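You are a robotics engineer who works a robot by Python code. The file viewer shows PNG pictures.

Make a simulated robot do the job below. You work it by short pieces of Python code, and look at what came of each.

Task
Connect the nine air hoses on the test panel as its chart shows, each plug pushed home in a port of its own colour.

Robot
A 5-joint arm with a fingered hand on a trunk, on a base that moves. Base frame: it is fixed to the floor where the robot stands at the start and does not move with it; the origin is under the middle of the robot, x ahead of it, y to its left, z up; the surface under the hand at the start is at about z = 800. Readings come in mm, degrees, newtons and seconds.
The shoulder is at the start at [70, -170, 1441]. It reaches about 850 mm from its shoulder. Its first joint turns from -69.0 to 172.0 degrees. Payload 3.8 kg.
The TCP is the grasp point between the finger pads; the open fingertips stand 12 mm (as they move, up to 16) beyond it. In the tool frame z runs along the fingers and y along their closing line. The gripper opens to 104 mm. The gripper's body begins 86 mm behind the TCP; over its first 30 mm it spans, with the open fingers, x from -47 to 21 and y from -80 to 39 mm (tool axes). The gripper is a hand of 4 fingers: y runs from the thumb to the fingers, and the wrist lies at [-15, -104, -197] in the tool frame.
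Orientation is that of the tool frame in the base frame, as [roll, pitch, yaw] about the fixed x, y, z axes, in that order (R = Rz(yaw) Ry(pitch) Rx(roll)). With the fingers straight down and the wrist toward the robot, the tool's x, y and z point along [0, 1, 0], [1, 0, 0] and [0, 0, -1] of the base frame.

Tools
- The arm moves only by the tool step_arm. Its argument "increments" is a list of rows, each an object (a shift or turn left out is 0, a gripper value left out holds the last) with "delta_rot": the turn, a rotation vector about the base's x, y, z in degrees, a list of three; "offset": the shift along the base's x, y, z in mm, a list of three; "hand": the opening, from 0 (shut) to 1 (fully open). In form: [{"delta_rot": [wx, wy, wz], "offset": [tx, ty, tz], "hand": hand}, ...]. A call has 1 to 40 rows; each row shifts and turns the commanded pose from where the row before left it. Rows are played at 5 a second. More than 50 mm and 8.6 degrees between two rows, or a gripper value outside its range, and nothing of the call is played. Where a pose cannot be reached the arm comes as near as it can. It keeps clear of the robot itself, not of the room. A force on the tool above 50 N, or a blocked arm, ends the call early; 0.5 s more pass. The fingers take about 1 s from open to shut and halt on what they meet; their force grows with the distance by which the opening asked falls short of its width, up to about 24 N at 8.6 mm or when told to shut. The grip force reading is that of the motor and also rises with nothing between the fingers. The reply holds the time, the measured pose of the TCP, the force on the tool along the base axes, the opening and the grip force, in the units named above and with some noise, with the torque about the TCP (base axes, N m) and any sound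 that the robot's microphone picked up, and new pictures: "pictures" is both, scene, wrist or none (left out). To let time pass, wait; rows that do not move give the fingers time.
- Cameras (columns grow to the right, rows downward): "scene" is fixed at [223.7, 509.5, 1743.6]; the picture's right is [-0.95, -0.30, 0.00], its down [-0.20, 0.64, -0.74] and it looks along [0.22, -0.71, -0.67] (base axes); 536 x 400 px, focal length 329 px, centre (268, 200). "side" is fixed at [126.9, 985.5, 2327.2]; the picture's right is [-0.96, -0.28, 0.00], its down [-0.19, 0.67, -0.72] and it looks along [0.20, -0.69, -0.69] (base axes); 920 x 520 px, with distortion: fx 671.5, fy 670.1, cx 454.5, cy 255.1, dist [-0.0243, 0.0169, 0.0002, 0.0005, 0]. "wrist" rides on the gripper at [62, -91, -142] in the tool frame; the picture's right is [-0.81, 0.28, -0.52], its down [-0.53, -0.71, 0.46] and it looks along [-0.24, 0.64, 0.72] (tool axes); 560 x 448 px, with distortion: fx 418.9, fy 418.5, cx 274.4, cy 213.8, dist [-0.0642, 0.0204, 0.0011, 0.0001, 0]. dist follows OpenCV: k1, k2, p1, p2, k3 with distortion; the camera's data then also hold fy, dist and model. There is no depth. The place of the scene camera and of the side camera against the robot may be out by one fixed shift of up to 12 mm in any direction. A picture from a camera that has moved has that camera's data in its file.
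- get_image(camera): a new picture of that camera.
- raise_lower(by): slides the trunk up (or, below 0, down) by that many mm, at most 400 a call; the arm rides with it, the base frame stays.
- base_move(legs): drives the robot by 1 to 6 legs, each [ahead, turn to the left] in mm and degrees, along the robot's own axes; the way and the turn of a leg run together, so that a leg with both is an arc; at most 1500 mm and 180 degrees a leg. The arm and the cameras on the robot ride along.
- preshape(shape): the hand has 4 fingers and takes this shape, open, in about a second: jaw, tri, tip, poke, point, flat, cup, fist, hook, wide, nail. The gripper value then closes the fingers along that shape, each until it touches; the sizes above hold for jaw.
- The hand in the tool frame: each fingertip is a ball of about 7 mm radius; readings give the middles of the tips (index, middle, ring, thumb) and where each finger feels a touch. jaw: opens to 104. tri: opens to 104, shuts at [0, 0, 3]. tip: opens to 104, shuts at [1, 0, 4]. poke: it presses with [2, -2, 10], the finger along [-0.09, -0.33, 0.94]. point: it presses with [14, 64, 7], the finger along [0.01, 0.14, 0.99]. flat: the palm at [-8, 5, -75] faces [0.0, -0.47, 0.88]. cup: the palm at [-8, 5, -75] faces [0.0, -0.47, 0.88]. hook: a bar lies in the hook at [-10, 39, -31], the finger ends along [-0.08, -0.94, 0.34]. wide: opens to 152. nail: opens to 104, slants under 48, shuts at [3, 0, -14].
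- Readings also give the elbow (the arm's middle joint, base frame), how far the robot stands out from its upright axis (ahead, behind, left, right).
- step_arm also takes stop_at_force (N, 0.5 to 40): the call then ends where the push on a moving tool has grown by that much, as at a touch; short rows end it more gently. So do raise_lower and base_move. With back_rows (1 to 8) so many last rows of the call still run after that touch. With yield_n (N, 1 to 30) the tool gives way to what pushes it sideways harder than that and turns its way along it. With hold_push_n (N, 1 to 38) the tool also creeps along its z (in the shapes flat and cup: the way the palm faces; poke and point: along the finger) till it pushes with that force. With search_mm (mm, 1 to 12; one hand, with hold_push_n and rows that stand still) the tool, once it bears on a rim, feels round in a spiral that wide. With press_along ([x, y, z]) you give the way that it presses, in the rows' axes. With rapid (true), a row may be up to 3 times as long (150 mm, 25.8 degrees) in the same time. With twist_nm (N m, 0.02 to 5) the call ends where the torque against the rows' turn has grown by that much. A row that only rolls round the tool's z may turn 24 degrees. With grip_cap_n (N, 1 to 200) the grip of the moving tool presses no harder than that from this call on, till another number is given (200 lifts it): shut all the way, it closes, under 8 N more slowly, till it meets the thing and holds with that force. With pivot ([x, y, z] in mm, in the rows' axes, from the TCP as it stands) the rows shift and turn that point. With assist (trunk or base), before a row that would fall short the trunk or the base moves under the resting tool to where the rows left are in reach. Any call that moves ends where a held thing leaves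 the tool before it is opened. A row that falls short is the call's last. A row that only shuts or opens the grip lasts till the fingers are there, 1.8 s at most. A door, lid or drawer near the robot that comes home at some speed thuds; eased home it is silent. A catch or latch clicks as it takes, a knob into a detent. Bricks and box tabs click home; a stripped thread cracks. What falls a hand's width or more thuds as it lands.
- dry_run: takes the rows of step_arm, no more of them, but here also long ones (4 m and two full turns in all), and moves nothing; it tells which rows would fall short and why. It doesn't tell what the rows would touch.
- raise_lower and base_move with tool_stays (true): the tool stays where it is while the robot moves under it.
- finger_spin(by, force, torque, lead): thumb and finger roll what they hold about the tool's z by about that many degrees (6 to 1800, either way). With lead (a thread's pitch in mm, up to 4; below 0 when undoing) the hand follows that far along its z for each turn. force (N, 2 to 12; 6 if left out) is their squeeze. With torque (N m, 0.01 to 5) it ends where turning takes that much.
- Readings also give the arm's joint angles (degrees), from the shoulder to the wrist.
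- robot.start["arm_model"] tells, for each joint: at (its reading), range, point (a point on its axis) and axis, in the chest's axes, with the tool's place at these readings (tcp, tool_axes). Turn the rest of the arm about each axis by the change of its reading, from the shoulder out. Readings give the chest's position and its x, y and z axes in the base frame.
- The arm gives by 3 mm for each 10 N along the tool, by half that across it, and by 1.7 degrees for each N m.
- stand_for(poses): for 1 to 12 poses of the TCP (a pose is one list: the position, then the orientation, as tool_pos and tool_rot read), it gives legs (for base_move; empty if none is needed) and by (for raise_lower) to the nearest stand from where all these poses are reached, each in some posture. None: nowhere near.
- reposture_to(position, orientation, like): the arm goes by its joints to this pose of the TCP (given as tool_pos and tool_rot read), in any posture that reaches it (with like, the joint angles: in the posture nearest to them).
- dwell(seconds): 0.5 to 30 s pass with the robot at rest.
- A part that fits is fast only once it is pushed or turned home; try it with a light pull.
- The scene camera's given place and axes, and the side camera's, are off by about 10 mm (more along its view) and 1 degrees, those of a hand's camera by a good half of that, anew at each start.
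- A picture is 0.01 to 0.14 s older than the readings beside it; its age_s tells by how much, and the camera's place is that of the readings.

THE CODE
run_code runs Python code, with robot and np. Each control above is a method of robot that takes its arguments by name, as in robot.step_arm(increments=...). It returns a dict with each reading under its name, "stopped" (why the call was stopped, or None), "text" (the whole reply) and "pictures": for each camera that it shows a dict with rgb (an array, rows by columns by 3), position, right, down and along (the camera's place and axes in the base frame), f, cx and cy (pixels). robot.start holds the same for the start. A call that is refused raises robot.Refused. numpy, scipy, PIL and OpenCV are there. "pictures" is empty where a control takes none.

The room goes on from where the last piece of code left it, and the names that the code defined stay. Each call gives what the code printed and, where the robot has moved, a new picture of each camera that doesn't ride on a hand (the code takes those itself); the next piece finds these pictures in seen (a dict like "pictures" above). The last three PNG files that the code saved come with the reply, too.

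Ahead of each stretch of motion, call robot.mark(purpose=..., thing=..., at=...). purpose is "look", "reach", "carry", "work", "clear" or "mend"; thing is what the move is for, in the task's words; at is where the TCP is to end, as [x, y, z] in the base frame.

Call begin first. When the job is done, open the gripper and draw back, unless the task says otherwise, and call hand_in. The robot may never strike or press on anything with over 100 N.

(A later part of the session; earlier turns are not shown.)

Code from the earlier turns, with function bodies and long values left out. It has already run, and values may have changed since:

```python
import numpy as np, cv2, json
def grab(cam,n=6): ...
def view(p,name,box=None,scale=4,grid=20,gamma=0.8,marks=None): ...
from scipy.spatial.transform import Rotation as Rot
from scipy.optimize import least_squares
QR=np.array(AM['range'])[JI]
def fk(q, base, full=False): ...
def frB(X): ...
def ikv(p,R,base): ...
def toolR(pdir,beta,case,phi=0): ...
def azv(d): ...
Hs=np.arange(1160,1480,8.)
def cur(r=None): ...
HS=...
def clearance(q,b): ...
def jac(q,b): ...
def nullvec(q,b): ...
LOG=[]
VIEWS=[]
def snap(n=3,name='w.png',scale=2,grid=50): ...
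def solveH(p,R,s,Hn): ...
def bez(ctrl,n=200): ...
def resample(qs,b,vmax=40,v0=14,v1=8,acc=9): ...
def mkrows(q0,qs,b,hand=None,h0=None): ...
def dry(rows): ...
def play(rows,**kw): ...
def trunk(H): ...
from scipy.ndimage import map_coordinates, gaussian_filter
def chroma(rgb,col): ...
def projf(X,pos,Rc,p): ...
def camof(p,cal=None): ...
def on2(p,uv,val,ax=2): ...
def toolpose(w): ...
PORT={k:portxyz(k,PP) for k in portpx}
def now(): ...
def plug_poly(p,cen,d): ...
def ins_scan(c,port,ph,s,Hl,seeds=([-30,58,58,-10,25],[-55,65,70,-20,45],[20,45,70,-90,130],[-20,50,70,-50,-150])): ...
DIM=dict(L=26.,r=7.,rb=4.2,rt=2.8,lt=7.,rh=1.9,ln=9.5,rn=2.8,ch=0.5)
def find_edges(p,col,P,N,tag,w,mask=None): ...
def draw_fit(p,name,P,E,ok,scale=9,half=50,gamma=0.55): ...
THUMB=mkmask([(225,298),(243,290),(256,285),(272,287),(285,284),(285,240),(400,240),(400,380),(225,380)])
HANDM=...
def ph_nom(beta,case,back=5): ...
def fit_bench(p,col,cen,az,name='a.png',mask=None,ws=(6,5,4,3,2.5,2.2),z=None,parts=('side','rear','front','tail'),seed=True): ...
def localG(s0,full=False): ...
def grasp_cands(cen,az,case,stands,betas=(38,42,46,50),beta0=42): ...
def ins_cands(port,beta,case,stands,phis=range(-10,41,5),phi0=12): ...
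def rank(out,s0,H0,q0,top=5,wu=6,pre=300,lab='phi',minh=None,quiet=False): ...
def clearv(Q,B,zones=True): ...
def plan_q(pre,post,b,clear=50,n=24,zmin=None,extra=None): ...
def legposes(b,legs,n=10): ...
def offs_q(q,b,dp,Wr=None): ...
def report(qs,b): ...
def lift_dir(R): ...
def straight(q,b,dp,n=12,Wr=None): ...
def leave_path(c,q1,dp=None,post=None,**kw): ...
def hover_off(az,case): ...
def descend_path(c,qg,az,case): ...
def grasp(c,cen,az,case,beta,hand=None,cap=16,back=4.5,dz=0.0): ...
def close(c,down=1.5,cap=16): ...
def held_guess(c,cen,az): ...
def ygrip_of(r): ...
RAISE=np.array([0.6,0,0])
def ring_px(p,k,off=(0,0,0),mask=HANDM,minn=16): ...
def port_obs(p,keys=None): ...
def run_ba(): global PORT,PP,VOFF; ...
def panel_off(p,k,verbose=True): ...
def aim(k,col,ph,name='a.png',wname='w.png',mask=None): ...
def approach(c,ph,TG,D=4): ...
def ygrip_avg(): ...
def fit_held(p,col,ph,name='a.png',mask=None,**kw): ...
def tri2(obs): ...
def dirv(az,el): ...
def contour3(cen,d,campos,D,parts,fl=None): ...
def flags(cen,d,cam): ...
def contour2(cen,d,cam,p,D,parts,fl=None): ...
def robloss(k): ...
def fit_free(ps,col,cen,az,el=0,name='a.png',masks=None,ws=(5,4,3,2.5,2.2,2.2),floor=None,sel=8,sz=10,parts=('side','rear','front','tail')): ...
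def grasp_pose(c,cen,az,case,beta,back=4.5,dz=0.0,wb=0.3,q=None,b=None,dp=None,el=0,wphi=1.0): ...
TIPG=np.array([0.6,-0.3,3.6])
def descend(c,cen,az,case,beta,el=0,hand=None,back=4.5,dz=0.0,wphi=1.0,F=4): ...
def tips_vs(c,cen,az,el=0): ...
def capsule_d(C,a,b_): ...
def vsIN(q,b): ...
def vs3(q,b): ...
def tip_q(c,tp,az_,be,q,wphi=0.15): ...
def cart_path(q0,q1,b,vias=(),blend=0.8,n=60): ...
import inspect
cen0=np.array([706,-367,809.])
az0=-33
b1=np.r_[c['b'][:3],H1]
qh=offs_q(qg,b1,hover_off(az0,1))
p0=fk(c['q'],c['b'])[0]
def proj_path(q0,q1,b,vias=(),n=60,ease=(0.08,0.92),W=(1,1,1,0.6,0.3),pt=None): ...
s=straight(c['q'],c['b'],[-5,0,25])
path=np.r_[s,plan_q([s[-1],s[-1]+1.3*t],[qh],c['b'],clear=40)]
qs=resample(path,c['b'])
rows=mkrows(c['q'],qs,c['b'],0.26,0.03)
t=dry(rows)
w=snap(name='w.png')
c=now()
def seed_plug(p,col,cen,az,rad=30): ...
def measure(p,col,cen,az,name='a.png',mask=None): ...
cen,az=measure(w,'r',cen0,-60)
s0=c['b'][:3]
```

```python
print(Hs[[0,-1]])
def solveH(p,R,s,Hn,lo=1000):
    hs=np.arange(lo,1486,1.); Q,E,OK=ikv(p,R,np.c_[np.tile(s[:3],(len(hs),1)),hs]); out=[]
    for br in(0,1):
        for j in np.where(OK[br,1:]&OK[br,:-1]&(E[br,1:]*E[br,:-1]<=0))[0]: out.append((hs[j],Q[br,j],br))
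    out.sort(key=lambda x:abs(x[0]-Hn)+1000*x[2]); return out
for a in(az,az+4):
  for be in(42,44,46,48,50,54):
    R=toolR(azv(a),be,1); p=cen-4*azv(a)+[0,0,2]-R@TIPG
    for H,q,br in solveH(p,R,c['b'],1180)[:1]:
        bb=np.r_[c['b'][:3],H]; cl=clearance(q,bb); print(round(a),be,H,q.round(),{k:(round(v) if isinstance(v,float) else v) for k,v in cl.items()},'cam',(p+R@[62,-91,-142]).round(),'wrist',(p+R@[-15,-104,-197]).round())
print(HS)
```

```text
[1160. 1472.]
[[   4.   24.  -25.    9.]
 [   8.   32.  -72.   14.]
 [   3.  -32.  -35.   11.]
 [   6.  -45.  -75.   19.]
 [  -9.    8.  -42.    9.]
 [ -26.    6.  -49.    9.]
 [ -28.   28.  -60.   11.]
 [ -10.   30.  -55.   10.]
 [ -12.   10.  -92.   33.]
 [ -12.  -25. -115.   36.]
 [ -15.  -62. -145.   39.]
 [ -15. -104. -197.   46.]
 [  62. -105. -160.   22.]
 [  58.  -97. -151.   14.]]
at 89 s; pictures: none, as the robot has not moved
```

```python
for H in(1040,1080,1110,1140,1170,1200):
    bb=np.r_[c['b'][:3],H]
    for be in(44,50):
        q,info=grasp_pose(c,cen,az,1,be,dz=2,b=bb,q=[10,53,75,-110,150]); cl=clearance(q,bb)
        print(H,q.round(),info,{k:(round(v) if isinstance(v,float) else v) for k,v in cl.items()})
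Hs0=Hs.copy(); Hs=np.arange(1040,1473,8.)
out=grasp_cands(cen,az,1,localG(s0,True)); res=rank(out,s0,c['b'][3],c['q'],top=5,lab='beta'); print(len(out))
print(QR)
```

```text
1040 [  26.   58.   75. -114.  147.] {'e': 21.17, 'beta': 48.6, 'phi': -4.8, 'yaw': 6.3} {'hand': -4, 'hw': ('panel', 12), 'arm': 29, 'aw': 'bench', 'tcp': 5, 'self': 294}
1040 [  29.   58.   72. -114.  144.] {'e': 24.21, 'beta': 51.6, 'phi': -4.7, 'yaw': 6.5} {'hand': -12, 'hw': ('panel', 12), 'arm': 33, 'aw': 'bench', 'tcp': 5, 'self': 295}
1080 [  24.   56.   71. -114.  150.] {'e': 5.24, 'beta': 51.2, 'phi': -3.1, 'yaw': 2.9} {'hand': -4, 'hw': ('panel', 12), 'arm': 55, 'aw': 'bench', 'tcp': 2, 'self': 287}
1080 [  27.   56.   68. -114.  147.] {'e': 7.9, 'beta': 53.9, 'phi': -2.9, 'yaw': 3.0} {'hand': -12, 'hw': ('panel', 12), 'arm': 58, 'aw': 'bench', 'tcp': 2, 'self': 287}
1110 [  23.   54.   68. -112.  151.] {'e': 0.01, 'beta': 52.9, 'phi': -2.6, 'yaw': 1.8} {'hand': -5, 'hw': ('panel', 12), 'arm': 69, 'aw': 'gauge', 'tcp': 2, 'self': 281}
1110 [  26.   54.   65. -113.  148.] {'e': 0.01, 'beta': 55.6, 'phi': -2.1, 'yaw': 1.4} {'hand': -11, 'hw': ('panel', 12), 'arm': 62, 'aw': 'gauge', 'tcp': 2, 'self': 281}
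1140 [  23.   52.   64. -108.  151.] {'e': 0.01, 'beta': 54.5, 'phi': -2.9, 'yaw': 1.8} {'hand': -7, 'hw': ('panel', 12), 'arm': 65, 'aw': 'gauge', 'tcp': 2, 'self': 275}
1140 [  25.   52.   61. -109.  149.] {'e': 0.01, 'beta': 56.9, 'phi': -2.4, 'yaw': 1.5} {'hand': -13, 'hw': ('panel', 12), 'arm': 58, 'aw': 'gauge', 'tcp': 2, 'self': 275}
1170 [  24.   50.   59. -104.  152.] {'e': 0.01, 'beta': 56.3, 'phi': -3.4, 'yaw': 1.8} {'hand': -8, 'hw': ('panel', 12), 'arm': 61, 'aw': 'gauge', 'tcp': 2, 'self': 269}
1170 [  26.   50.   57. -105.  149.] {'e': 0.01, 'beta': 58.5, 'phi': -2.9, 'yaw': 1.6} {'hand': -14, 'hw': ('panel', 12), 'arm': 55, 'aw': 'gauge', 'tcp': 2, 'self': 270}
1200 [  25.   48.   53. -100.  151.] {'e': 0.02, 'beta': 58.3, 'phi': -4.2, 'yaw': 1.9} {'hand': -10, 'hw': ('panel', 12), 'arm': 57, 'aw': 'gauge', 'tcp': 2, 'self': 264}
1200 [  27.   48.   51. -100.  149.] {'e': 0.01, 'beta': 60.3, 'phi': -3.7, 'yaw': 1.8} {'hand': -14, 'hw': ('panel', 12), 'arm': 52, 'aw': 'gauge', 'tcp': 2, 'self': 265}
101
[[ -66.  170.]
 [ -23.  147.]
 [   2.  144.]
 [-115.  115.]
 [-172.  172.]]
at 89 s; pictures: none, as the robot has not moved
```

```python
Hs=np.arange(1120,1481,8.)
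for be in(36,42):
    out=ins_cands('AIR',be,2,localG(s0,True),phis=range(-100,101,10),phi0=30); print(be,len(out)); res=rank(out,s0,1332,np.array([-11,51,54,-3,4]),top=8,pre=600)
```

```text
36 6126
   2.9 [ 74. 127.  25.] 1420.0 [  -3.   43.   85.  -57. -103.] phi 80 legs [0. 0. 0. 0.] null [ 0.01 -0.06  0.06  0.7   0.62  0.35] cl 34 ('gauge', 2) 188
   3.04 [102. 147.  45.] 1436.0 [-55.  73.  89. -46. -37.] phi 80 legs [ 9.  5. 26. 15.] null [-0.07 -0.03 -0.03  0.05 -0.82  0.56] cl 34 ('gauge', 2) 176
   3.08 [134. 162.  35.] 1428.0 [-42.  67.  95. -51. -57.] phi 80 legs [35.  5. 35.  5.] null [-0.07 -0.01 -0.05 -0.24 -0.91  0.33] cl 34 ('gauge', 2) 178
   3.2 [167. 175.  30.] 1436.0 [-46.  71.  98. -41. -48.] phi 70 legs [53.  3. 52.  2.] null [-0.12 -0.04  0.03  0.08 -0.89  0.44] cl 34 ('gauge', 2) 180
   3.2 [ 74. 127.  50.] 1468.0 [-53.  69.  79. -32. -31.] phi 70 legs [ 0.  0.  0. 25.] null [-0.09 -0.04  0.03  0.22 -0.82  0.52] cl 35 ('gauge', 2) 182
   3.23 [103. 146.  40.] 1452.0 [-37.  62.  86. -48. -60.] phi 80 legs [12.  5. 23. 10.] null [-0.06  0.   -0.06 -0.3  -0.92  0.27] cl 34 ('gauge', 2) 181
   3.28 [ 74. 127.  50.] 1468.0 [-44.  63.  78. -43. -48.] phi 80 legs [ 0.  0.  0. 25.] null [-0.06 -0.01 -0.05 -0.14 -0.9   0.42] cl 34 ('gauge', 2) 181
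   3.39 [100. 150.  40.] 1452.0 [-38.  62.  85. -46. -59.] phi 80 legs [ 7. 20. 28. -5.] null [-0.06  0.   -0.05 -0.28 -0.92  0.28] cl 34 ('gauge', 2) 182
42 5364
   3.02 [ 74. 127.  25.] 1396.0 [   1.   43.   87.  -67. -102.] phi 80 legs [0. 0. 0. 0.] null [-0.01 -0.07  0.06  0.77  0.51  0.37] cl 32 ('gauge', 2) 179
   3.27 [131. 167.  45.] 1468.0 [-48.  63.  85. -48. -45.] phi 80 legs [17.  5. 53. 15.] null [-0.06 -0.01 -0.06 -0.2  -0.88  0.43] cl 31 ('gauge', 2) 172
   3.29 [175. 200.  35.] 1428.0 [-56.  75.  97. -52. -38.] phi 80 legs [40. 15. 85. -5.] null [-0.07 -0.03 -0.03 -0.05 -0.83  0.55] cl 32 ('gauge', 2) 167
   3.35 [175. 200.  35.] 1468.0 [-51.  69.  90. -39. -40.] phi 70 legs [40. 15. 85. -5.] null [-0.1  -0.03  0.02  0.05 -0.89  0.46] cl 32 ('gauge', 2) 174
   3.4 [ 40. 117.  10.] 1340.0 [  27.   23.   81.  -73. -125.] phi 70 legs [-23. -10. -12.  -5.] null [-0.03 -0.08  0.02  0.78  0.1   0.62] cl 32 ('gauge', 2) 178
   3.41 [10. 98. 25.] 1324.0 [  17.   40.   83.  -75. -113.] phi 80 legs [-35.   0. -35.   0.] null [-0.04 -0.08  0.05  0.78  0.31  0.54] cl 32 ('gauge', 2) 177
   3.41 [  0. 100.  15.] 1356.0 [  29.   26.   71.  -67. -122.] phi 70 legs [-48.  -5. -31.  -5.] null [-0.03 -0.08  0.03  0.78  0.14  0.61] cl 32 ('gauge', 2) 180
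   3.43 [ 74. 127.  20.] 1348.0 [   8.   39.   93.  -74. -111.] phi 80 legs [-0. -5. -0.  0.] null [-0.03 -0.08  0.05  0.79  0.37  0.49] cl 32 ('gauge', 2) 177
at 89 s; pictures: none, as the robot has not moved
```

```python
for H in(1262,1300,1330,1360,1390):
    bb=np.r_[c['b'][:3],H]
    q,info=grasp_pose(c,cen,az,2,42,dz=2,b=bb,q=[-11,51,54,-3,4],wb=0.05); cl=clearance(q,bb)
    print(H,q.round(),info,nullvec(q,bb).round(2),round(cl['hand']))
    ins_scan(c,'AIR',ph_nom(info['beta'],2),c['b'],[H],seeds=([1,43,87,-67,-102],[-42,67,95,-51,-57]))
```

```text
1262 [-26.  66.  71. -11.  24.] {'e': 0.0, 'beta': 45.3, 'phi': -0.0, 'yaw': 0.0} [ 0.17 -0.02 -0.06  0.17  0.99 -0.02] 20
AIR [  74.  127.   25. 1262.] [   6.   49.  102.  -89. -107.] err 0.0 0.0 phi 88.4 89.1 88.1 [-0.05 -0.1   0.06  0.8   0.34  0.5 ] 18 ('gauge', 2) 159
1300 [-17.  57.  63.  -8.  12.] {'e': 0.0, 'beta': 43.3, 'phi': -0.0, 'yaw': -0.0} [ 0.13 -0.04 -0.03  0.32  0.93  0.17] 19
AIR [  74.  127.   25. 1300.] [   3.   48.   99.  -83. -105.] err 0.0 0.0 phi 88.9 87.2 86.5 [-0.04 -0.09  0.07  0.79  0.42  0.45] 19 ('gauge', 2) 163
1330 [-11.  51.  54.  -3.   4.] {'e': 0.0, 'beta': 42.4, 'phi': -0.0, 'yaw': -0.0} [ 0.11 -0.05 -0.02  0.4   0.86  0.3 ] 19
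AIR [  74.  127.   25. 1330.] [   2.   46.   96.  -77. -104.] err 0.0 0.0 phi 86.3 85.1 84.6 [-0.03 -0.09  0.07  0.79  0.46  0.41] 19 ('gauge', 2) 165
1360 [-4. 46. 43.  3. -4.] {'e': 0.0, 'beta': 41.5, 'phi': 0.0, 'yaw': 0.0} [ 0.11 -0.07 -0.03  0.47  0.77  0.43] 18
AIR [  74.  127.   25. 1360.] [   0.   45.   92.  -72. -103.] err 0.0 0.0 phi 83.6 83.0 82.6 [-0.02 -0.08  0.07  0.77  0.5   0.39] 19 ('gauge', 2) 167
1390 [  7.  41.  23.  15. -14.] {'e': 0.0, 'beta': 39.3, 'phi': 0.0, 'yaw': 0.0} [ 0.17 -0.14 -0.13  0.56  0.51  0.65] 18
AIR [  74.  127.   25. 1390.] [  -1.   43.   89.  -65. -103.] err 0.0 0.0 phi 81.3 81.2 81.1 [-0.01 -0.07  0.07  0.75  0.55  0.37] 20 ('gauge', 2) 172
at 89 s; pictures: none, as the robot has not moved
```

```python
qg,info=grasp_pose(c,cen,az,2,45,dz=2,q=[-26,66,71,-11,24],wb=0.05); print(info)
qh=offs_q(qg,c['b'],hover_off(az,2)); print(qh.round())
qh2=offs_q(qh,c['b'],[0,0,25])
path=plan_q([c['q']],[qh2,qh],c['b'],clear=45)
qs=resample(path,c['b']); report(qs,c['b']); rows=mkrows(c['q'],qs,c['b']); t=dry(rows); print(t)
if t.startswith('every') and clearv(qs,c['b'])[0].min()>25:
    robot.mark(purpose='mend',thing='free plug of the red hose',at=list(frB(cen)))
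    r=play(rows); w=snap(name='w.png'); c=now(); cen2,az2=measure(w,'r',cen,az,mask=HANDM)
```

```text
{'e': 0.0, 'beta': 45.3, 'phi': -0.0, 'yaw': 0.0}
[-39.  80.  80. -19.  43.]
rows 28 env [64 63 63 63 61 58 54 51 48 46 45 44 44 45 47 45 43 41 40 39 40 41 42 42 35 30 26 24] self 289.0
  path [[663, -341, 918], [674, -348, 906], [685, -346, 889], [691, -350, 881], [694, -355, 877], [696, -357, 873], [695, -353, 863]] [ 695. -350.  852.]
every row is in reach
at 89 s; pictures: scene, side
```

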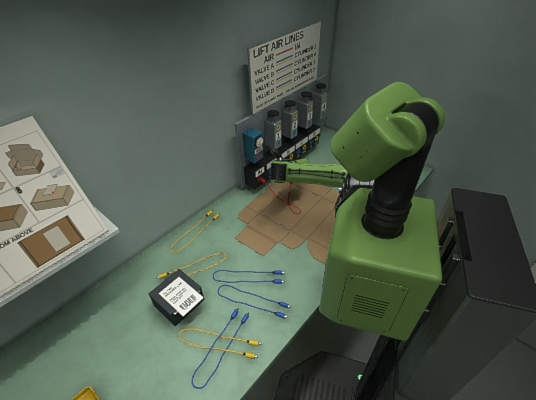

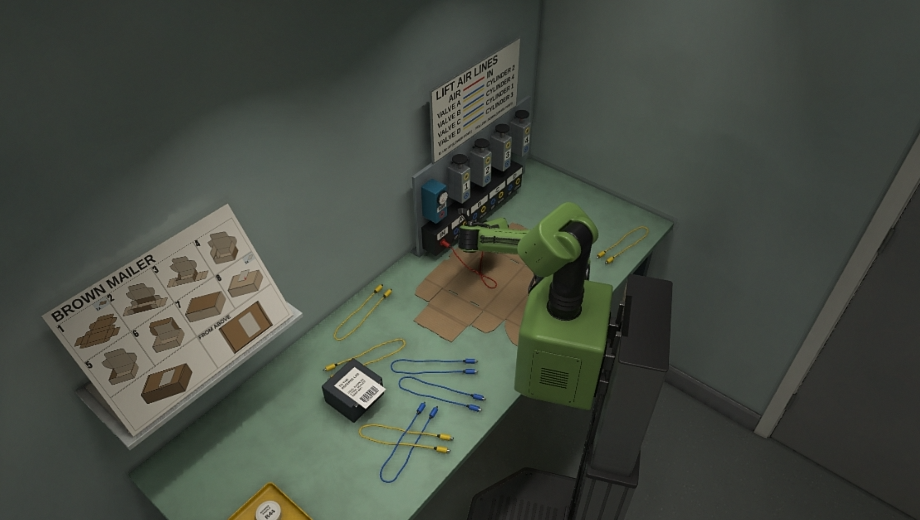

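```python
H1=1318; b1=np.r_[c['b'][:3],H1]
qg,info=grasp_pose(c,cen,az,2,43,dz=2,q=[-14,54,58,-5,8],wb=0.05,b=b1); print(info,clearance(qg,b1))
qh=offs_q(qg,b1,hover_off(az,2)); print(qh.round(),clearance(qh,b1))
qh2=offs_q(qh,b1,[-8,0,25])
path=plan_q([c['q']],[qh2,qh],b1,clear=45)
qs=resample(path,b1); report(qs,b1)
```

```text
{'e': 0.0, 'beta': 42.8, 'phi': 0.0, 'yaw': 0.0} {'hand': np.float64(19.01470002697681), 'hw': ('bench', 0), 'arm': np.float64(140.17396010092764), 'aw': 'bench', 'tcp': np.float64(2.0135473025168267), 'self': np.float64(272.4699633063165)}
[-23.  61.  70. -13.  18.] {'hand': np.float64(50.559236010508585), 'hw': ('panel', 6), 'arm': np.float64(183.41306923426683), 'aw': 'bench', 'tcp': np.float64(40.012365906035825), 'self': np.float64(298.4750472091287)}
rows 28 env [75 71 67 62 59 58 59 61 63 61 60 56 51 46 42 39 38 37 37 39 41 44 46 43 36 30 26 23] self 288.0
  path [[663, -340, 972], [675, -345, 951], [686, -347, 926], [693, -349, 905], [695, -351, 889], [695, -354, 876], [693, -353, 863]] [ 695. -350.  852.]
at 89 s; pictures: none, as the robot has not moved
```

```python
robot.mark(purpose='mend',thing='free plug of the red hose',at=list(frB(cen)))
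trunk(H1); c=now()
path=plan_q([c['q']],[qh2,qh],c['b'],clear=45)
qs=resample(path,c['b']); rows=mkrows(c['q'],qs,c['b']); t=dry(rows); assert t.startswith('every'),t
r=play(rows); w=snap(name='w.png'); c=now(); cen2,az2=measure(w,'r',cen,az,mask=HANDM)
```

```text
t 90.5 stopped: None | p [ 662.5 -340.8  972.5] q [  -6.3   57.7   90.6 -102.3  161.3] b [  74.7  125.9   24.6 1318. ] | F [-0.2  0.   0.2] w 26.8 g 0.0 | fk err [-0.2 -0.1 -1.3] [-0.  0. -0.]
t 96.5 stopped: None | p [ 695.9 -350.8  852.3] q [-23.3  61.7  69.9 -12.7  18.6] b [  74.6  126.    24.6 1318.1] | F [-0.5 -1.1  0.4] w 26.8 g 0.0 | fk err [ 0.4  0.6 -0.5] [ 0.1  0.1 -0.1]
    {"joints allow a turn about the tool's z of": [0.0, 0.0]}
bench fit [ 705.8 -364.3  -59.2    0.8] n 78 rms 0.72
at 96 s; pictures: scene, side, w.png, a.png
```

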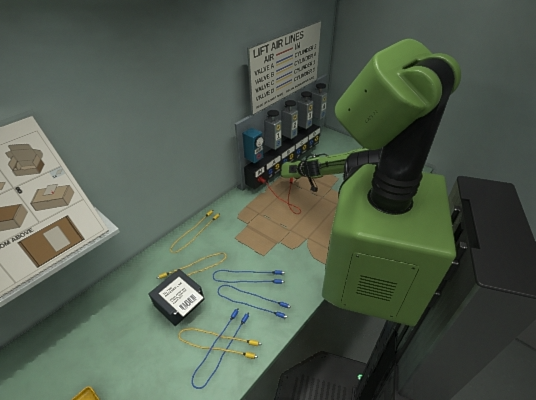

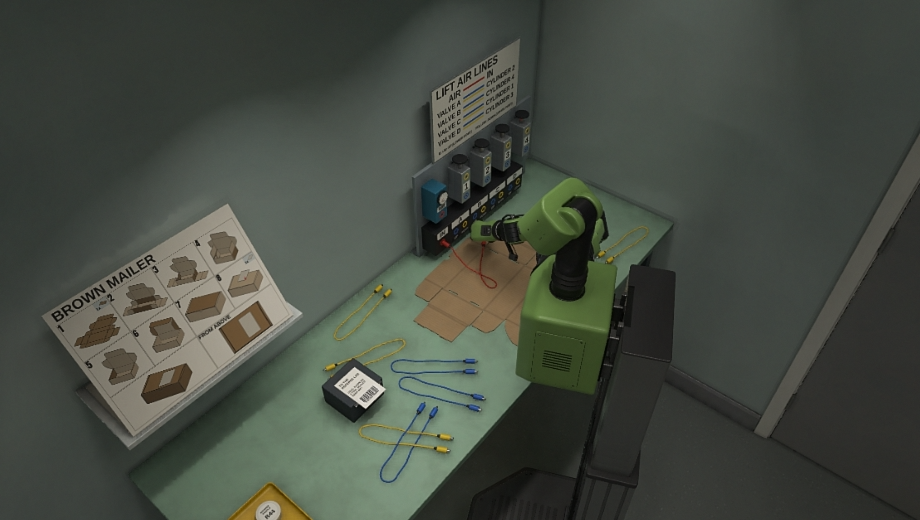

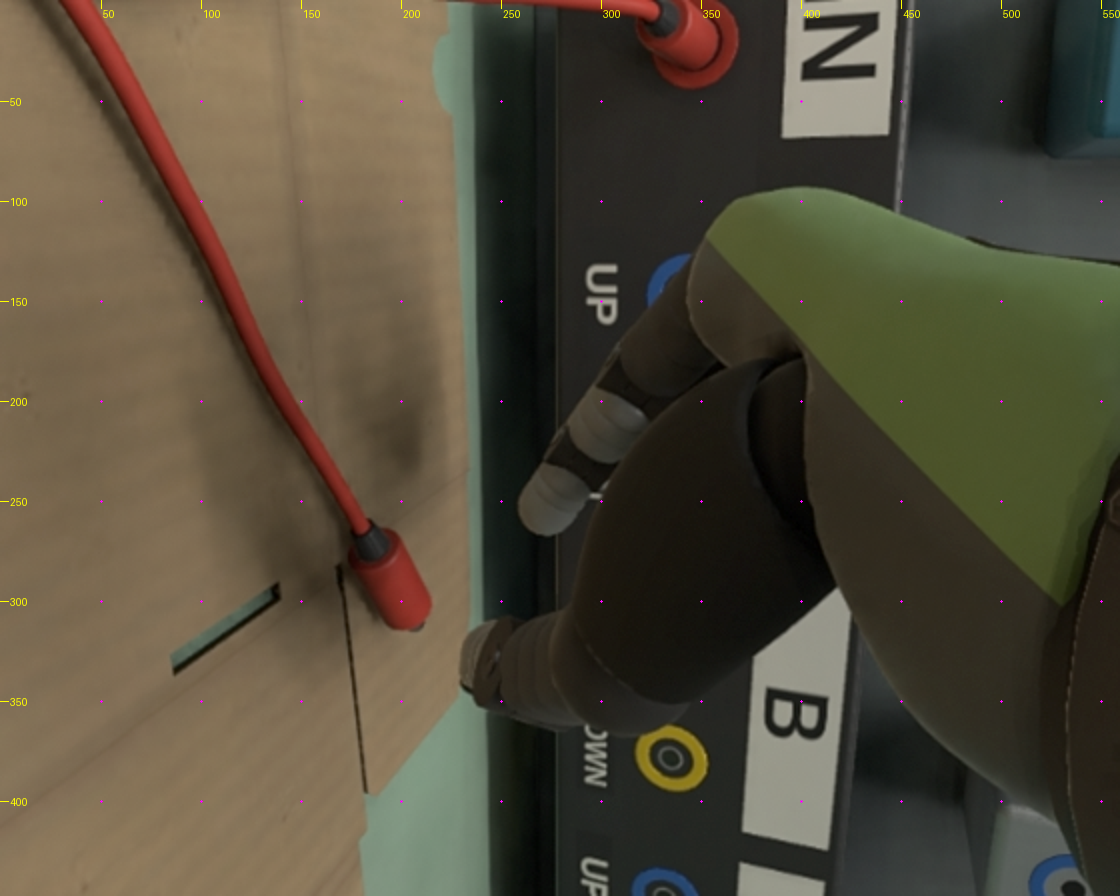

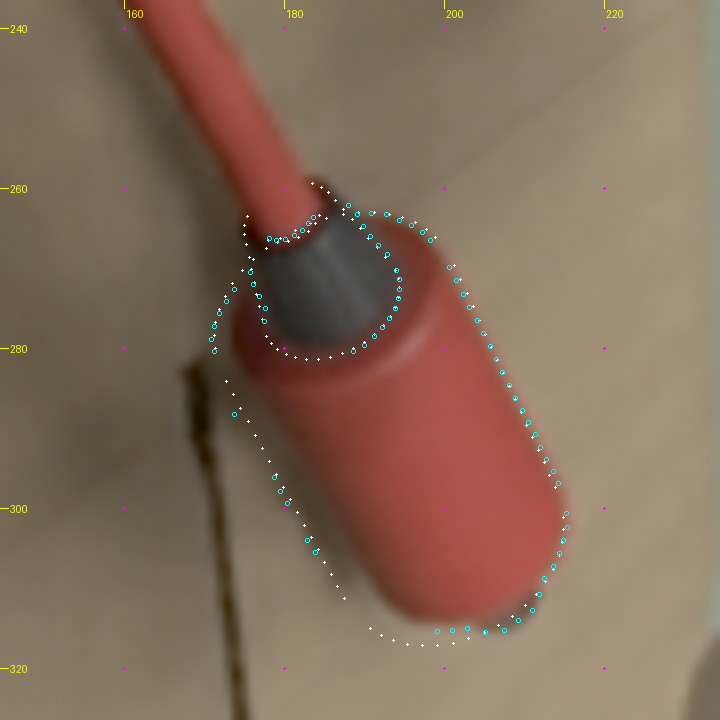

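```python
print(DIM)
ch=chroma(w['rgb'],'r'); print(np.round(ch[296,172:192],2)); print(w['rgb'][296,172:192].tolist())
```

```text
{'L': 26, 'r': 6.95, 'rb': 4.35, 'rt': 2.8, 'lt': 8, 'rh': 1.9, 'ln': 9.5, 'rn': 2.8, 'ch': 0.5}
[0.66 0.54 0.58 0.6  0.58 0.63 0.59 0.71 0.74 0.97 1.24 1.58 2.19 2.75 3.07 3.22 3.32 3.39 3.53 3.55]
[[41, 32, 21], [62, 51, 38], [63, 51, 37], [62, 50, 36], [58, 47, 33], [54, 43, 29], [46, 37, 24], [38, 29, 19], [32, 24, 14], [28, 19, 10], [28, 17, 9], [32, 17, 10], [36, 15, 9], [42, 14, 9], [50, 15, 10], [58, 17, 11], [66, 19, 13], [73, 21, 14], [80, 22, 15], [87, 24, 17]]
at 96 s; pictures: none, as the robot has not moved
```

```python
find_edges_old=find_edges
def find_edges(p,col,P,N,tag,w,mask=None):
    f=p['rgb'].astype(float); W_=w+2.5; ts=np.arange(-W_,W_+0.01,0.2); xy=P[:,None,:]+ts[None,:,None]*N[:,None,:]
    C=np.stack([map_coordinates(f[...,k],[xy[...,1],xy[...,0]],order=1,mode='nearest') for k in range(3)],-1)
    CH=chroma(C,col); n=len(P); T=np.zeros(n); ok=np.zeros(n,bool); dd=1.9
    at=lambda A,t:np.array([np.interp(t,ts,A[:,k]) for k in range(A.shape[1])])
    for i in range(n):
        tg=tag[i]; c_=C[i]; ch=CH[i]; body=tg in('side','rear','front','junc'); L=c_.sum(1)
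        if tg=='nside': continue
        sg=-1 if body else 1; g=sg*(np.interp(ts+1,ts,ch)-np.interp(ts-1,ts,ch)); g[abs(ts)>w]=-9; j=np.argmax(g-0.02*abs(ts)); t=ts[j]; colour=g[j]>0.35
        if not colour:
            if body or tg=='tbase': continue
            g=np.log(np.interp(ts+1,ts,L)+15)-np.log(np.interp(ts-1,ts,L)+15); g[abs(ts)>w]=-9; j=np.argmax(g-0.02*abs(ts)); t=ts[j]
            if g[j]<0.25: continue
        good=True
        for it in range(4):
            a=at(c_,t-dd); b_=at(c_,t+dd); ca,cb=chroma(a,col),chroma(b_,col); sn=np.linalg.norm(np.cross(a,b_))/(np.linalg.norm(a)*np.linalg.norm(b_)+1e-9)
            if colour and sn>0.12: AB=np.linalg.lstsq(np.c_[a,b_],c_.T,rcond=None)[0]; d=AB[1]-AB[0]
            else: d=2*((c_-a)@(b_-a))/((b_-a)@(b_-a)+1e-9)-1
            k=np.where((d[:-1]<=0)&(d[1:]>0)&(abs(ts[:-1]-t)<dd))[0]
            if not len(k): good=False; break
            k=k[np.argmin(abs(ts[k]-t))]; t=ts[k]+0.2*d[k]/(d[k]-d[k+1])
        if not good or abs(t)>w: continue
        T[i]=t; ok[i]=(ca>0.9 and cb<0.62*ca and cb<1.35) if body else (abs(ca)<1.0 and ((cb>max(0.85,ca+0.5)) or (tg!='tbase' and b_.sum()>1.4*a.sum())))
    h,w_=f.shape[:2]; ok&=(P[:,0]>W_)&(P[:,1]>W_)&(P[:,0]<w_-W_-1)&(P[:,1]<h-W_-1)
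    if mask is not None: ok&=~mask[np.clip(P[:,1].round().astype(int),0,h-1),np.clip(P[:,0].round().astype(int),0,w_-1)]
    return P+T[:,None]*N,ok
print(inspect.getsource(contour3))
cen1,az1=measure(VIEWS[-2],'r',cen,az,name='b.png')
cen2,az2=measure(w,'r',cen,az,mask=HANDM)
x=fit_free([VIEWS[-2],w],'r',cen,az,0,name=None)
```

```text
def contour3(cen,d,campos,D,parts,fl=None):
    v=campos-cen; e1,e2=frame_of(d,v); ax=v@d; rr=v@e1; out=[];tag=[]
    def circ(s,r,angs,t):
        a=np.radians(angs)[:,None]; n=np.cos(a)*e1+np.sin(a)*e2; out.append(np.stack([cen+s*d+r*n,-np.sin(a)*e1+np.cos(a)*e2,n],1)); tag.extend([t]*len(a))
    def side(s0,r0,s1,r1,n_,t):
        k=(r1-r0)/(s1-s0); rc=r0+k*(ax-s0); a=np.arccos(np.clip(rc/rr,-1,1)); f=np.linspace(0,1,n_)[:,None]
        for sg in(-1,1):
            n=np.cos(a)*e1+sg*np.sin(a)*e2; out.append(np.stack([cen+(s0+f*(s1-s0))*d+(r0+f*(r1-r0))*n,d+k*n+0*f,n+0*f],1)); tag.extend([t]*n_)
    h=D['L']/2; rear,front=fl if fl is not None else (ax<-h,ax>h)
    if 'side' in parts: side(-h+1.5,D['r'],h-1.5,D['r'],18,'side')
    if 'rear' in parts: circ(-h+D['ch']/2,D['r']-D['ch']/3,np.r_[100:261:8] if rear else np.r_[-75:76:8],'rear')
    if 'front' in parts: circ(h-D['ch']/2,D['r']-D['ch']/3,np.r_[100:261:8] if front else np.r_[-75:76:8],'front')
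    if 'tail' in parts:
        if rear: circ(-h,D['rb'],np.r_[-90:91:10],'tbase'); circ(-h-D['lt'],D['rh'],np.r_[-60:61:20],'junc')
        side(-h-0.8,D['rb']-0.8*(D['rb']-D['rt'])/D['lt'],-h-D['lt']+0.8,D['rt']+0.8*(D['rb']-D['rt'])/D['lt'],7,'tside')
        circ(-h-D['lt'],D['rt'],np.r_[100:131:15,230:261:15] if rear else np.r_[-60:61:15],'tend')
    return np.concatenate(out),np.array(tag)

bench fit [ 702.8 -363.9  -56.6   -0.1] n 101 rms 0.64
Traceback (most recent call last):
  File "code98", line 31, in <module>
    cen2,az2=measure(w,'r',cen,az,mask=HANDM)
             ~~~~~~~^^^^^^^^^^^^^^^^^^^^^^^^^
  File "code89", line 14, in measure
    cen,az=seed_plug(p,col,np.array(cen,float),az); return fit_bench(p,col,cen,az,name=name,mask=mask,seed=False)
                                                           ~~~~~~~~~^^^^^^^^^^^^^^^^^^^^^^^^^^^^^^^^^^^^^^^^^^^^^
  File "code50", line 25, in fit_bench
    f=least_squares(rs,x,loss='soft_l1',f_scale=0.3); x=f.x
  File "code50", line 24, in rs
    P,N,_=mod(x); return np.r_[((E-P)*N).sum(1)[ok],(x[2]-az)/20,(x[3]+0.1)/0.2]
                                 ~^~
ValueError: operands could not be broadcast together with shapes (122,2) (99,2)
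at 96 s; pictures: b.png
```

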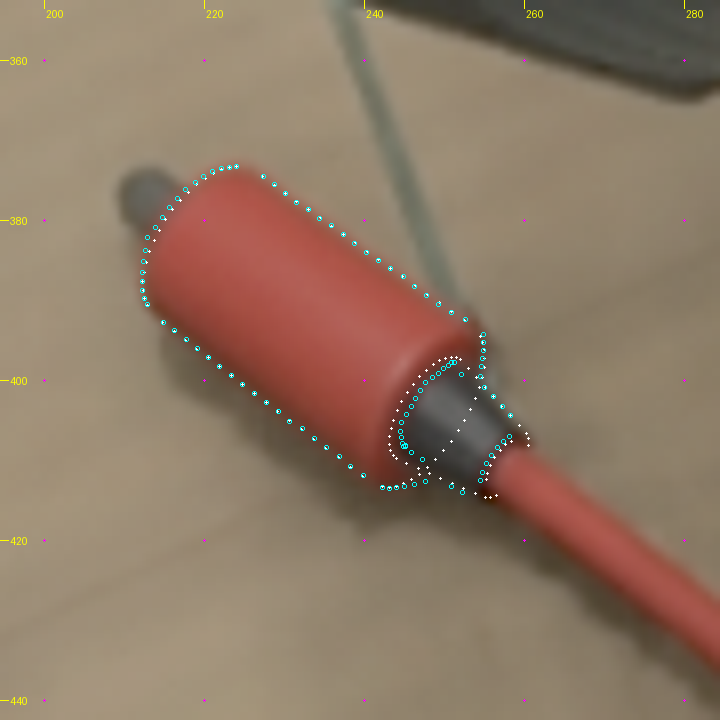

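```python
src=inspect.getsource(find_edges).replace("if colour and sn>0.12: AB=np.linalg.lstsq(np.c_[a,b_],c_.T,rcond=None)[0]; d=AB[1]-AB[0]\n            else: d=2*((c_-a)@(b_-a))/((b_-a)@(b_-a)+1e-9)-1",
"d=2*((c_-a)@(b_-a))/((b_-a)@(b_-a)+1e-9)-1\n            wc=np.clip((0.55-abs(np.log(np.linalg.norm(a)/np.linalg.norm(b_))))/0.35,0,1)\n            if colour and sn>0.12 and wc>0: AB=np.linalg.lstsq(np.c_[a,b_],c_.T,rcond=None)[0]; d=wc*(AB[1]-AB[0])+(1-wc)*d")
exec(src); FE_SRC=src
def fit_bench(p,col,cen,az,name='a.png',mask=None,ws=(5,4,3,2.5,2.2),z=None,parts=('side','rear','front','tail'),seed=True):
    cam=camof(p); z=cen[2] if z is None else z
    if seed: cen,az=seed_plug(p,col,np.r_[cen[:2],z],az)
    x=np.array([cen[0],cen[1],az,-0.1])
    for wv in ws:
        fl=flags(np.r_[x[:2],z],azv(x[2]),cam); mod=lambda x: contour2(np.r_[x[:2],z],azv(x[2]),cam,p,dict(DIM,r=DIM['r']+x[3]),parts,fl)
        P,N,tag=mod(x); E,ok=find_edges(p,col,P,N,tag,wv,mask)
        def rs(x):
            P,N,_=mod(x); return np.r_[((E-P)*N).sum(1)[ok],(x[2]-az)/20,(x[3]+0.1)/0.2]
        f=least_squares(rs,x,loss='soft_l1',f_scale=0.3); x=f.x
    if name: draw_fit(p,name,mod(x)[0],E,ok,half=42,scale=7)
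    P,N,tag=mod(x); e=((E-P)*N).sum(1)
    print('bench fit',x.round(1),'n',ok.sum(),'rms',f.fun.std().round(2),{str(t):round(float(np.median(e[ok&(tag==t)])),2) for t in set(tag[ok])}); return np.r_[x[:2],z],x[2]
def measure(p,col,cen,az,name='a.png',mask=None): return fit_bench(p,col,np.array(cen,float),az,name=name,mask=mask)
print(seed_plug(w,'r',cen,az))
cen1,az1=measure(VIEWS[-2],'r',cen,az,name='b.png')
cen2,az2=fit_bench(w,'r',cen,az,mask=HANDM,seed=False)
x=fit_free([VIEWS[-2],w],'r',cen,az,0,name=None)
```

```text
(array([ 709.018, -367.559,  809.   ]), np.float64(-52.55409168350977))
bench fit [ 702.7 -363.8  -56.5   -0. ] n 95 rms 0.44 {'front': 0.37, 'tside': -0.08, 'junc': -0.54, 'tbase': -0.37, 'side': -0.09, 'rear': 0.14}
bench fit [ 706.8 -363.9  -57.2   -0. ] n 101 rms 0.68 {'front': 0.89, 'tside': 0.13, 'junc': -0.58, 'tbase': -0.28, 'side': -0.12, 'rear': 0.07}
free fit [ 702.3 -361.9  812.   -57.     1.    -0.2] n [92, 101] rms 0.45
at 96 s; pictures: b.png, a.png
```

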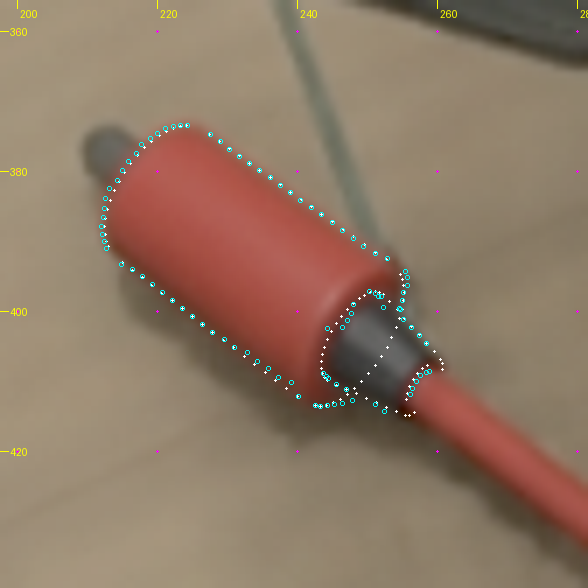

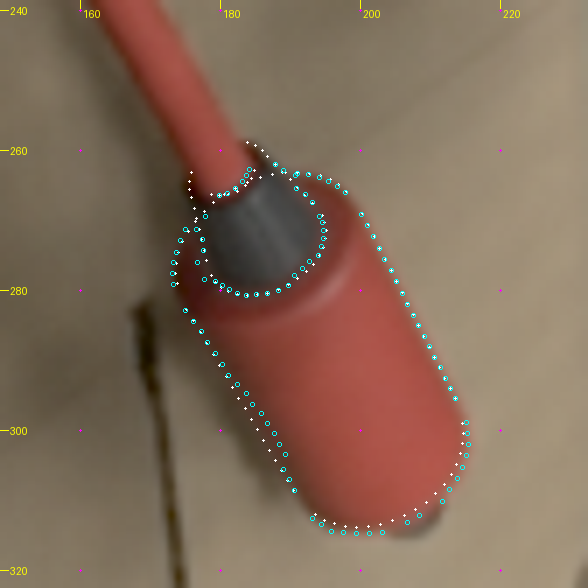

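```python
cen,az,el=fit_free([w],'r',x[0],x[1],0,name=None,masks=[HANDM],sel=1,sz=3)
cen=(cen+x[0])/2; print(cen)
c,w=descend(c,cen,az,2,43,hand=0.26,dz=0.0,F=3.5)
cen_,az_,el_=fit_free([VIEWS[-2],w],'r',cen,az,0,name='a.png',masks=[HANDM,THUMB],sel=2,sz=5); tips_vs(c,cen_,az_)
view(w,'w.png',(150,170,370,390),4)
```

```text
free fit [ 702.9 -362.2  811.6  -57.6    1.    -0.2] n [100] rms 0.49
[ 702.58  -362.027  811.827]
{'e': 0.0, 'beta': 43.1, 'phi': -0.0, 'yaw': -0.0}
t 98.6 stopped: None | p [ 699.7 -357.6  814.1] q [-14.   53.6  58.9  -7.1   8.1] b [  74.5  126.1   24.6 1318.1] | F [ 0.7  0.2 -0.6] w 26.8 g 0.1 | fk err [-0.3 -0.9 -1.9] [0.  0.1 0. ]
    {"joints allow a turn about the tool's z of": [0.0, 0.0]}
free fit [ 708.6 -365.   808.1  -58.9    2.3   -0. ] n [100, 58] rms 0.53
tips against plug: along -11.1 side -4.3 up 2.6
at 99 s; pictures: scene, side, a.png, w.png
```

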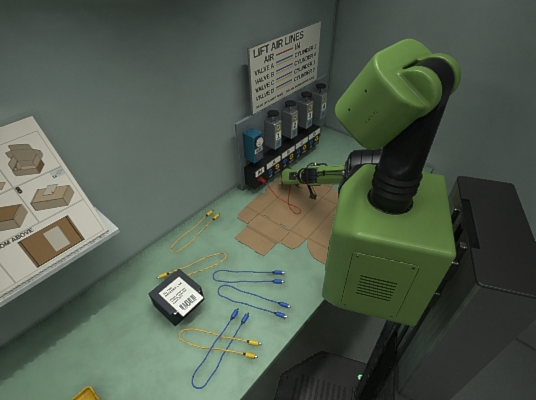

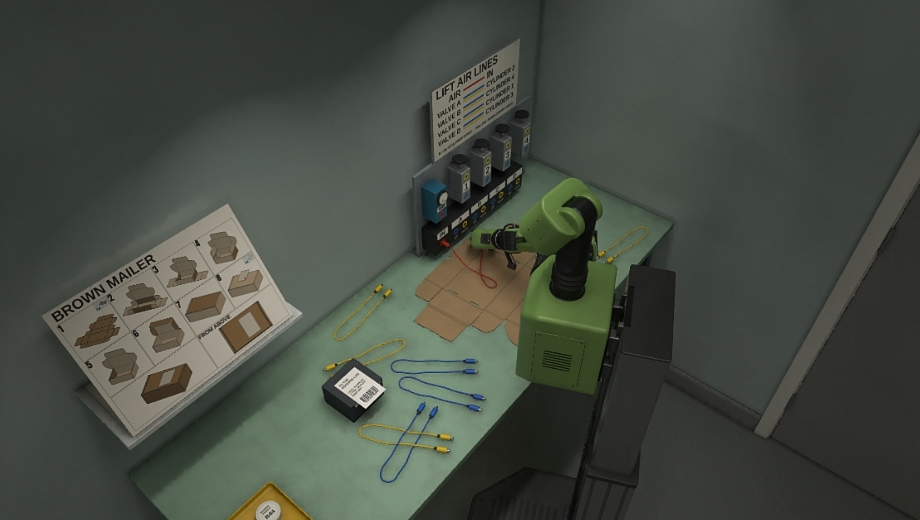

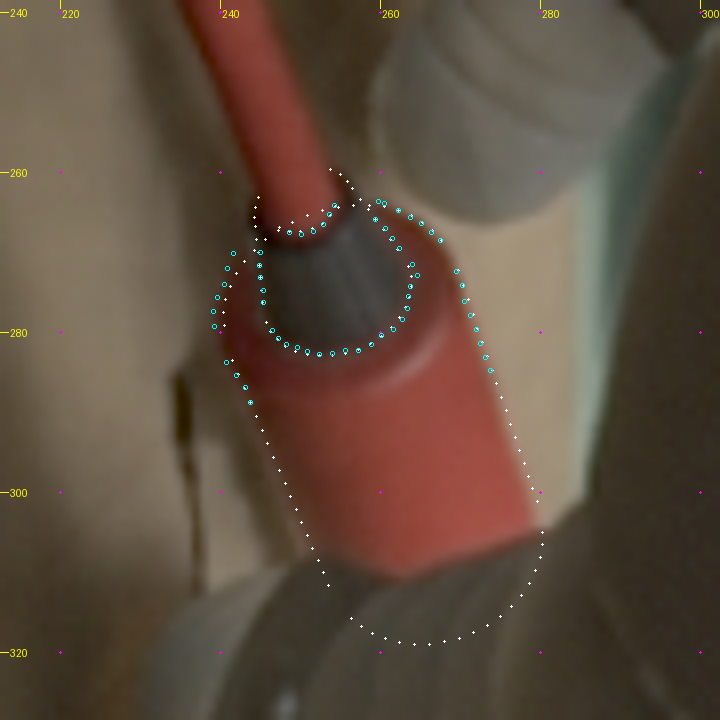

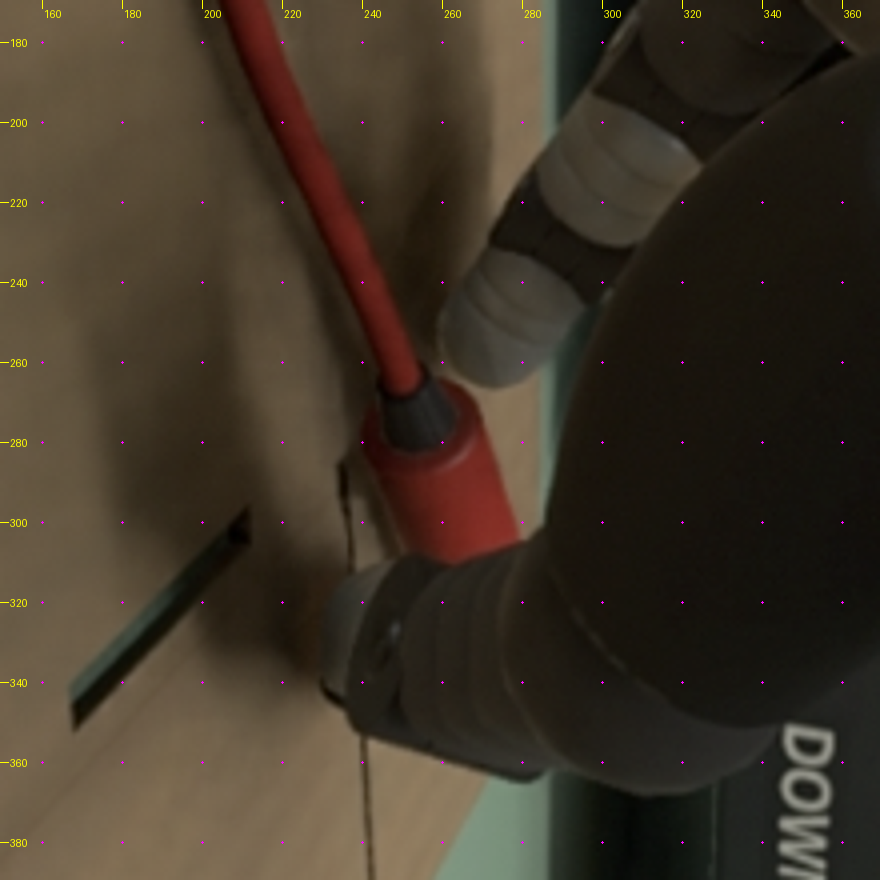

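```python
print({k:v for k,v in w.items() if k not in('rgb','r')})
# noise of repeated readings while standing
X=np.array([toolpose(robot.get_image(camera='wrist')['pictures']['wrist'])[0] for i in range(12)]); print(X.round(2))
view(w,'w.png',None,2,grid=50)
```

```text
{'position': array([ 386.4, -474.2,  865.7]), 'right': array([ 0.301, -0.132,  0.945]), 'down': array([-0.598, -0.798,  0.079]), 'along': array([ 0.743, -0.588, -0.319]), 'f': 418.9, 'cx': 274.4, 'cy': 213.8, 'fy': 418.5, 'dist': array([-0.064,  0.02 ,  0.001,  0.   ,  0.   ]), 'model': 'radial', 'age_s': 0.025}
[[ 698.27 -355.67  813.64]
 [ 698.27 -355.67  813.64]
 [ 698.27 -355.67  813.64]
 [ 698.27 -355.67  813.64]
 [ 698.27 -355.67  813.64]
 [ 698.27 -355.67  813.64]
 [ 698.27 -355.67  813.64]
 [ 698.27 -355.67  813.64]
 [ 698.27 -355.67  813.64]
 [ 698.27 -355.67  813.64]
 [ 698.27 -355.67  813.64]
 [ 698.27 -355.67  813.64]]
at 99 s; pictures: w.png
```

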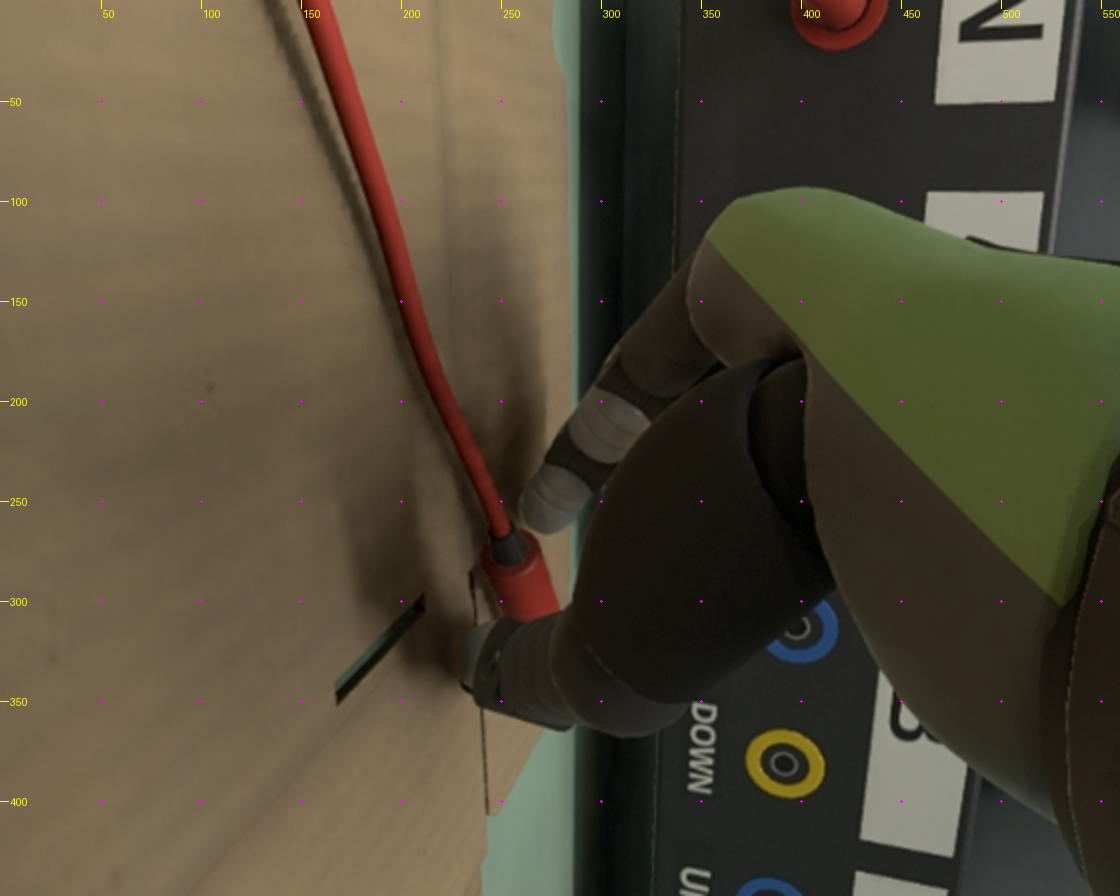

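```python
def cam_off(p,sp=1.5,sr=0.15,verbose=True):
    o=port_obs(p); cam=camof(p)
    def rs(x): return np.r_[np.concatenate([(projf((PORT[j]-RAISE)[None],cam[0]+x[:3],cam[1]@Rot.from_rotvec(np.radians(x[3:])).as_matrix().T,p)[0]-uv)/0.3 for j,uv in o.items()]),x[:3]/sp,x[3:]/sr]
    if not o: return None
    f=least_squares(rs,np.zeros(6),loss='soft_l1')
    if verbose: print(list(o),f.x.round(2),'res',(f.fun[:-6]*0.3).round(1))
    return f.x
for p in VIEWS[-4:]:
    cc=cur(p['r']); pm=fk(cc['q'],cc['b'])[0]; tp=toolpose(p)[0]
    print('cam',tp.round(1),'read-cam',(cc['p']-tp).round(1),'fk-cam',(pm-tp).round(1)); cam_off(p,sp=3)
```

```text
cam [ 669.4 -328.4  817.6] read-cam [-0.2  0.3 -0.3] fk-cam [-0.   0.3  1.5]
['IN', 'Ab', 'Ay', 'Bb', 'By', 'Cb'] [ 0.78 -0.74  0.71  0.26 -0.01  0.  ] res [-0.1 -0.   0.2 -0.  -0.  -0.1  0.   0.1 -0.1  0.   0.   0.1]
cam [ 661.8 -341.2  918.3] read-cam [1.  1.1 0. ] fk-cam [0.2 2.  0.1]
['Ay', 'Bb', 'By', '4b'] [ 0.97  0.04 -0.64 -0.11 -0.05 -0.01] res [ 0.1 -0.3 -0.1  0.2 -0.   0.2  0.  -0.2]
cam [ 695.3 -350.2  852.1] read-cam [ 0.6 -0.6  0.2] fk-cam [ 0.2 -1.3  0.6]
['IN', 'By'] [ 0.93 -0.47  0.01  0.25 -0.   -0.03] res [ 0.1  0.  -0.1 -0. ]
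cam [ 698.3 -355.7  813.6] read-cam [ 1.5 -2.   0.5] fk-cam [ 1.8 -1.   2.3]
['Bb', 'By'] [ 2.34 -1.23  0.82  0.04 -0.01  0.01] res [ 0.1  0.1 -0.1 -0.1]
at 99 s; pictures: none, as the robot has not moved
```

```python
toolpose_raw=toolpose
def toolpose(w):
    return (w['tp'],w['tR']) if 'tp' in w else toolpose_raw(w)
def fuse(p,rings=True,verbose=True):
    cc=cur(p['r']); pm,Rm=fk(cc['q'],cc['b']); tp,tR=toolpose_raw(p)
    p['tp']=(tp+cc['p']+pm)/3; p['tR']=Rot.from_matrix([tR,cc['R'],Rm]).mean().as_matrix(); p['nring']=0
    if rings:
        o=port_obs(p)
        if o:
            cam=camof(p)
            def rs(x): return np.r_[np.concatenate([(projf((PORT[j]-RAISE)[None],cam[0]+x[:3],cam[1]@Rot.from_rotvec(np.radians(x[3:])).as_matrix().T,p)[0]-uv)/0.3 for j,uv in o.items()]),x[:3]/1.0,x[3:]/0.15]
            f=least_squares(rs,np.zeros(6),loss='soft_l1'); dR=Rot.from_rotvec(np.radians(f.x[3:])).as_matrix()
            p['tp']=cam[0]+f.x[:3]+dR@(p['tp']-cam[0]); p['tR']=dR@p['tR']; p['nring']=len(o)
            if verbose: print('rings',list(o),f.x.round(2),'max res',abs(f.fun[:-6]*0.3).max().round(1))
    return p
def snap(n=3,name='w.png',scale=2,grid=50,rings=True):
    w=grab('wrist',n); w['r']=LOG[-1]; fuse(w,rings); VIEWS.append(w)
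    if name: view(w,name,None,scale,grid=grid)
    return w
def now():
    c=cur()
    if VIEWS[-1]['r'] is LOG[-1] and 'tp' in VIEWS[-1]: w=VIEWS[-1]
    else:
        w=robot.get_image(camera='wrist')['pictures']['wrist']; w['r']=LOG[-1]; fuse(w,False)
    c['pt'],c['Rt']=toolpose(w); pm,Rm=fk(c['q'],c['b']); c['dp']=c['pt']-pm; c['dR']=c['Rt']@Rm.T; return c
for p in VIEWS[-3:]: fuse(p); print(p['tp'].round(1))
c=now()
for p,m in zip(VIEWS[-3:],(None,HANDM,THUMB)): fit_bench(p,'r',np.array([705,-364,809.]),-57,name=None,mask=m,seed=False)
for ps,ms in((VIEWS[-3:],[None,HANDM,THUMB]),(VIEWS[-2:],[HANDM,THUMB]),(VIEWS[-3:-1],[None,HANDM])):
    x=fit_free(ps,'r',np.array([705,-364,809.]),-57,0,name=None,masks=ms,sel=2); tips_vs(c,x[0],x[1])
```

```text
rings ['Ay', 'Bb', 'By', '4b'] [ 0.4  -1.06 -0.33 -0.01 -0.05  0.01] max res 0.4
[ 662.7 -341.3  918. ]
rings ['IN', 'By'] [ 0.56  0.03 -0.18  0.26  0.01  0.  ] max res 0.1
[ 696.1 -350.5  851.9]
rings ['Bb', 'By'] [ 0.54 -0.08 -0.06  0.06  0.    0.05] max res 0.2
[ 699.9 -356.6  814.4]
bench fit [ 703.8 -363.9  -56.5   -0.1] n 94 rms 0.43 {'front': 0.4, 'tside': -0.1, 'junc': -0.51, 'tbase': -0.38, 'side': -0.09, 'rear': 0.12}
bench fit [ 707.2 -363.8  -57.3   -0. ] n 101 rms 0.62 {'front': 0.75, 'tside': 0.15, 'junc': -0.46, 'tbase': -0.23, 'side': -0.08, 'rear': 0.07}
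bench fit [ 708.7 -364.7  -57.5   -0. ] n 57 rms 0.4 {'tside': -0.06, 'junc': -0.02, 'tbase': -0.08, 'side': 0.04, 'rear': -0.11}
free fit [ 703.4 -362.3  811.5  -57.     1.    -0.2] n [92, 101, 55] rms 0.5
tips against plug: along -4.5 side -0.1 up 0.0
free fit [ 704.7 -362.8  810.8  -57.6    0.9   -0.2] n [102, 57] rms 0.53
tips against plug: along -5.6 side -0.9 up 0.8
free fit [ 703.3 -362.2  811.6  -57.1    0.8   -0.2] n [93, 101] rms 0.48
tips against plug: along -4.3 side -0.1 up -0.1
at 99 s; pictures: none, as the robot has not moved
```

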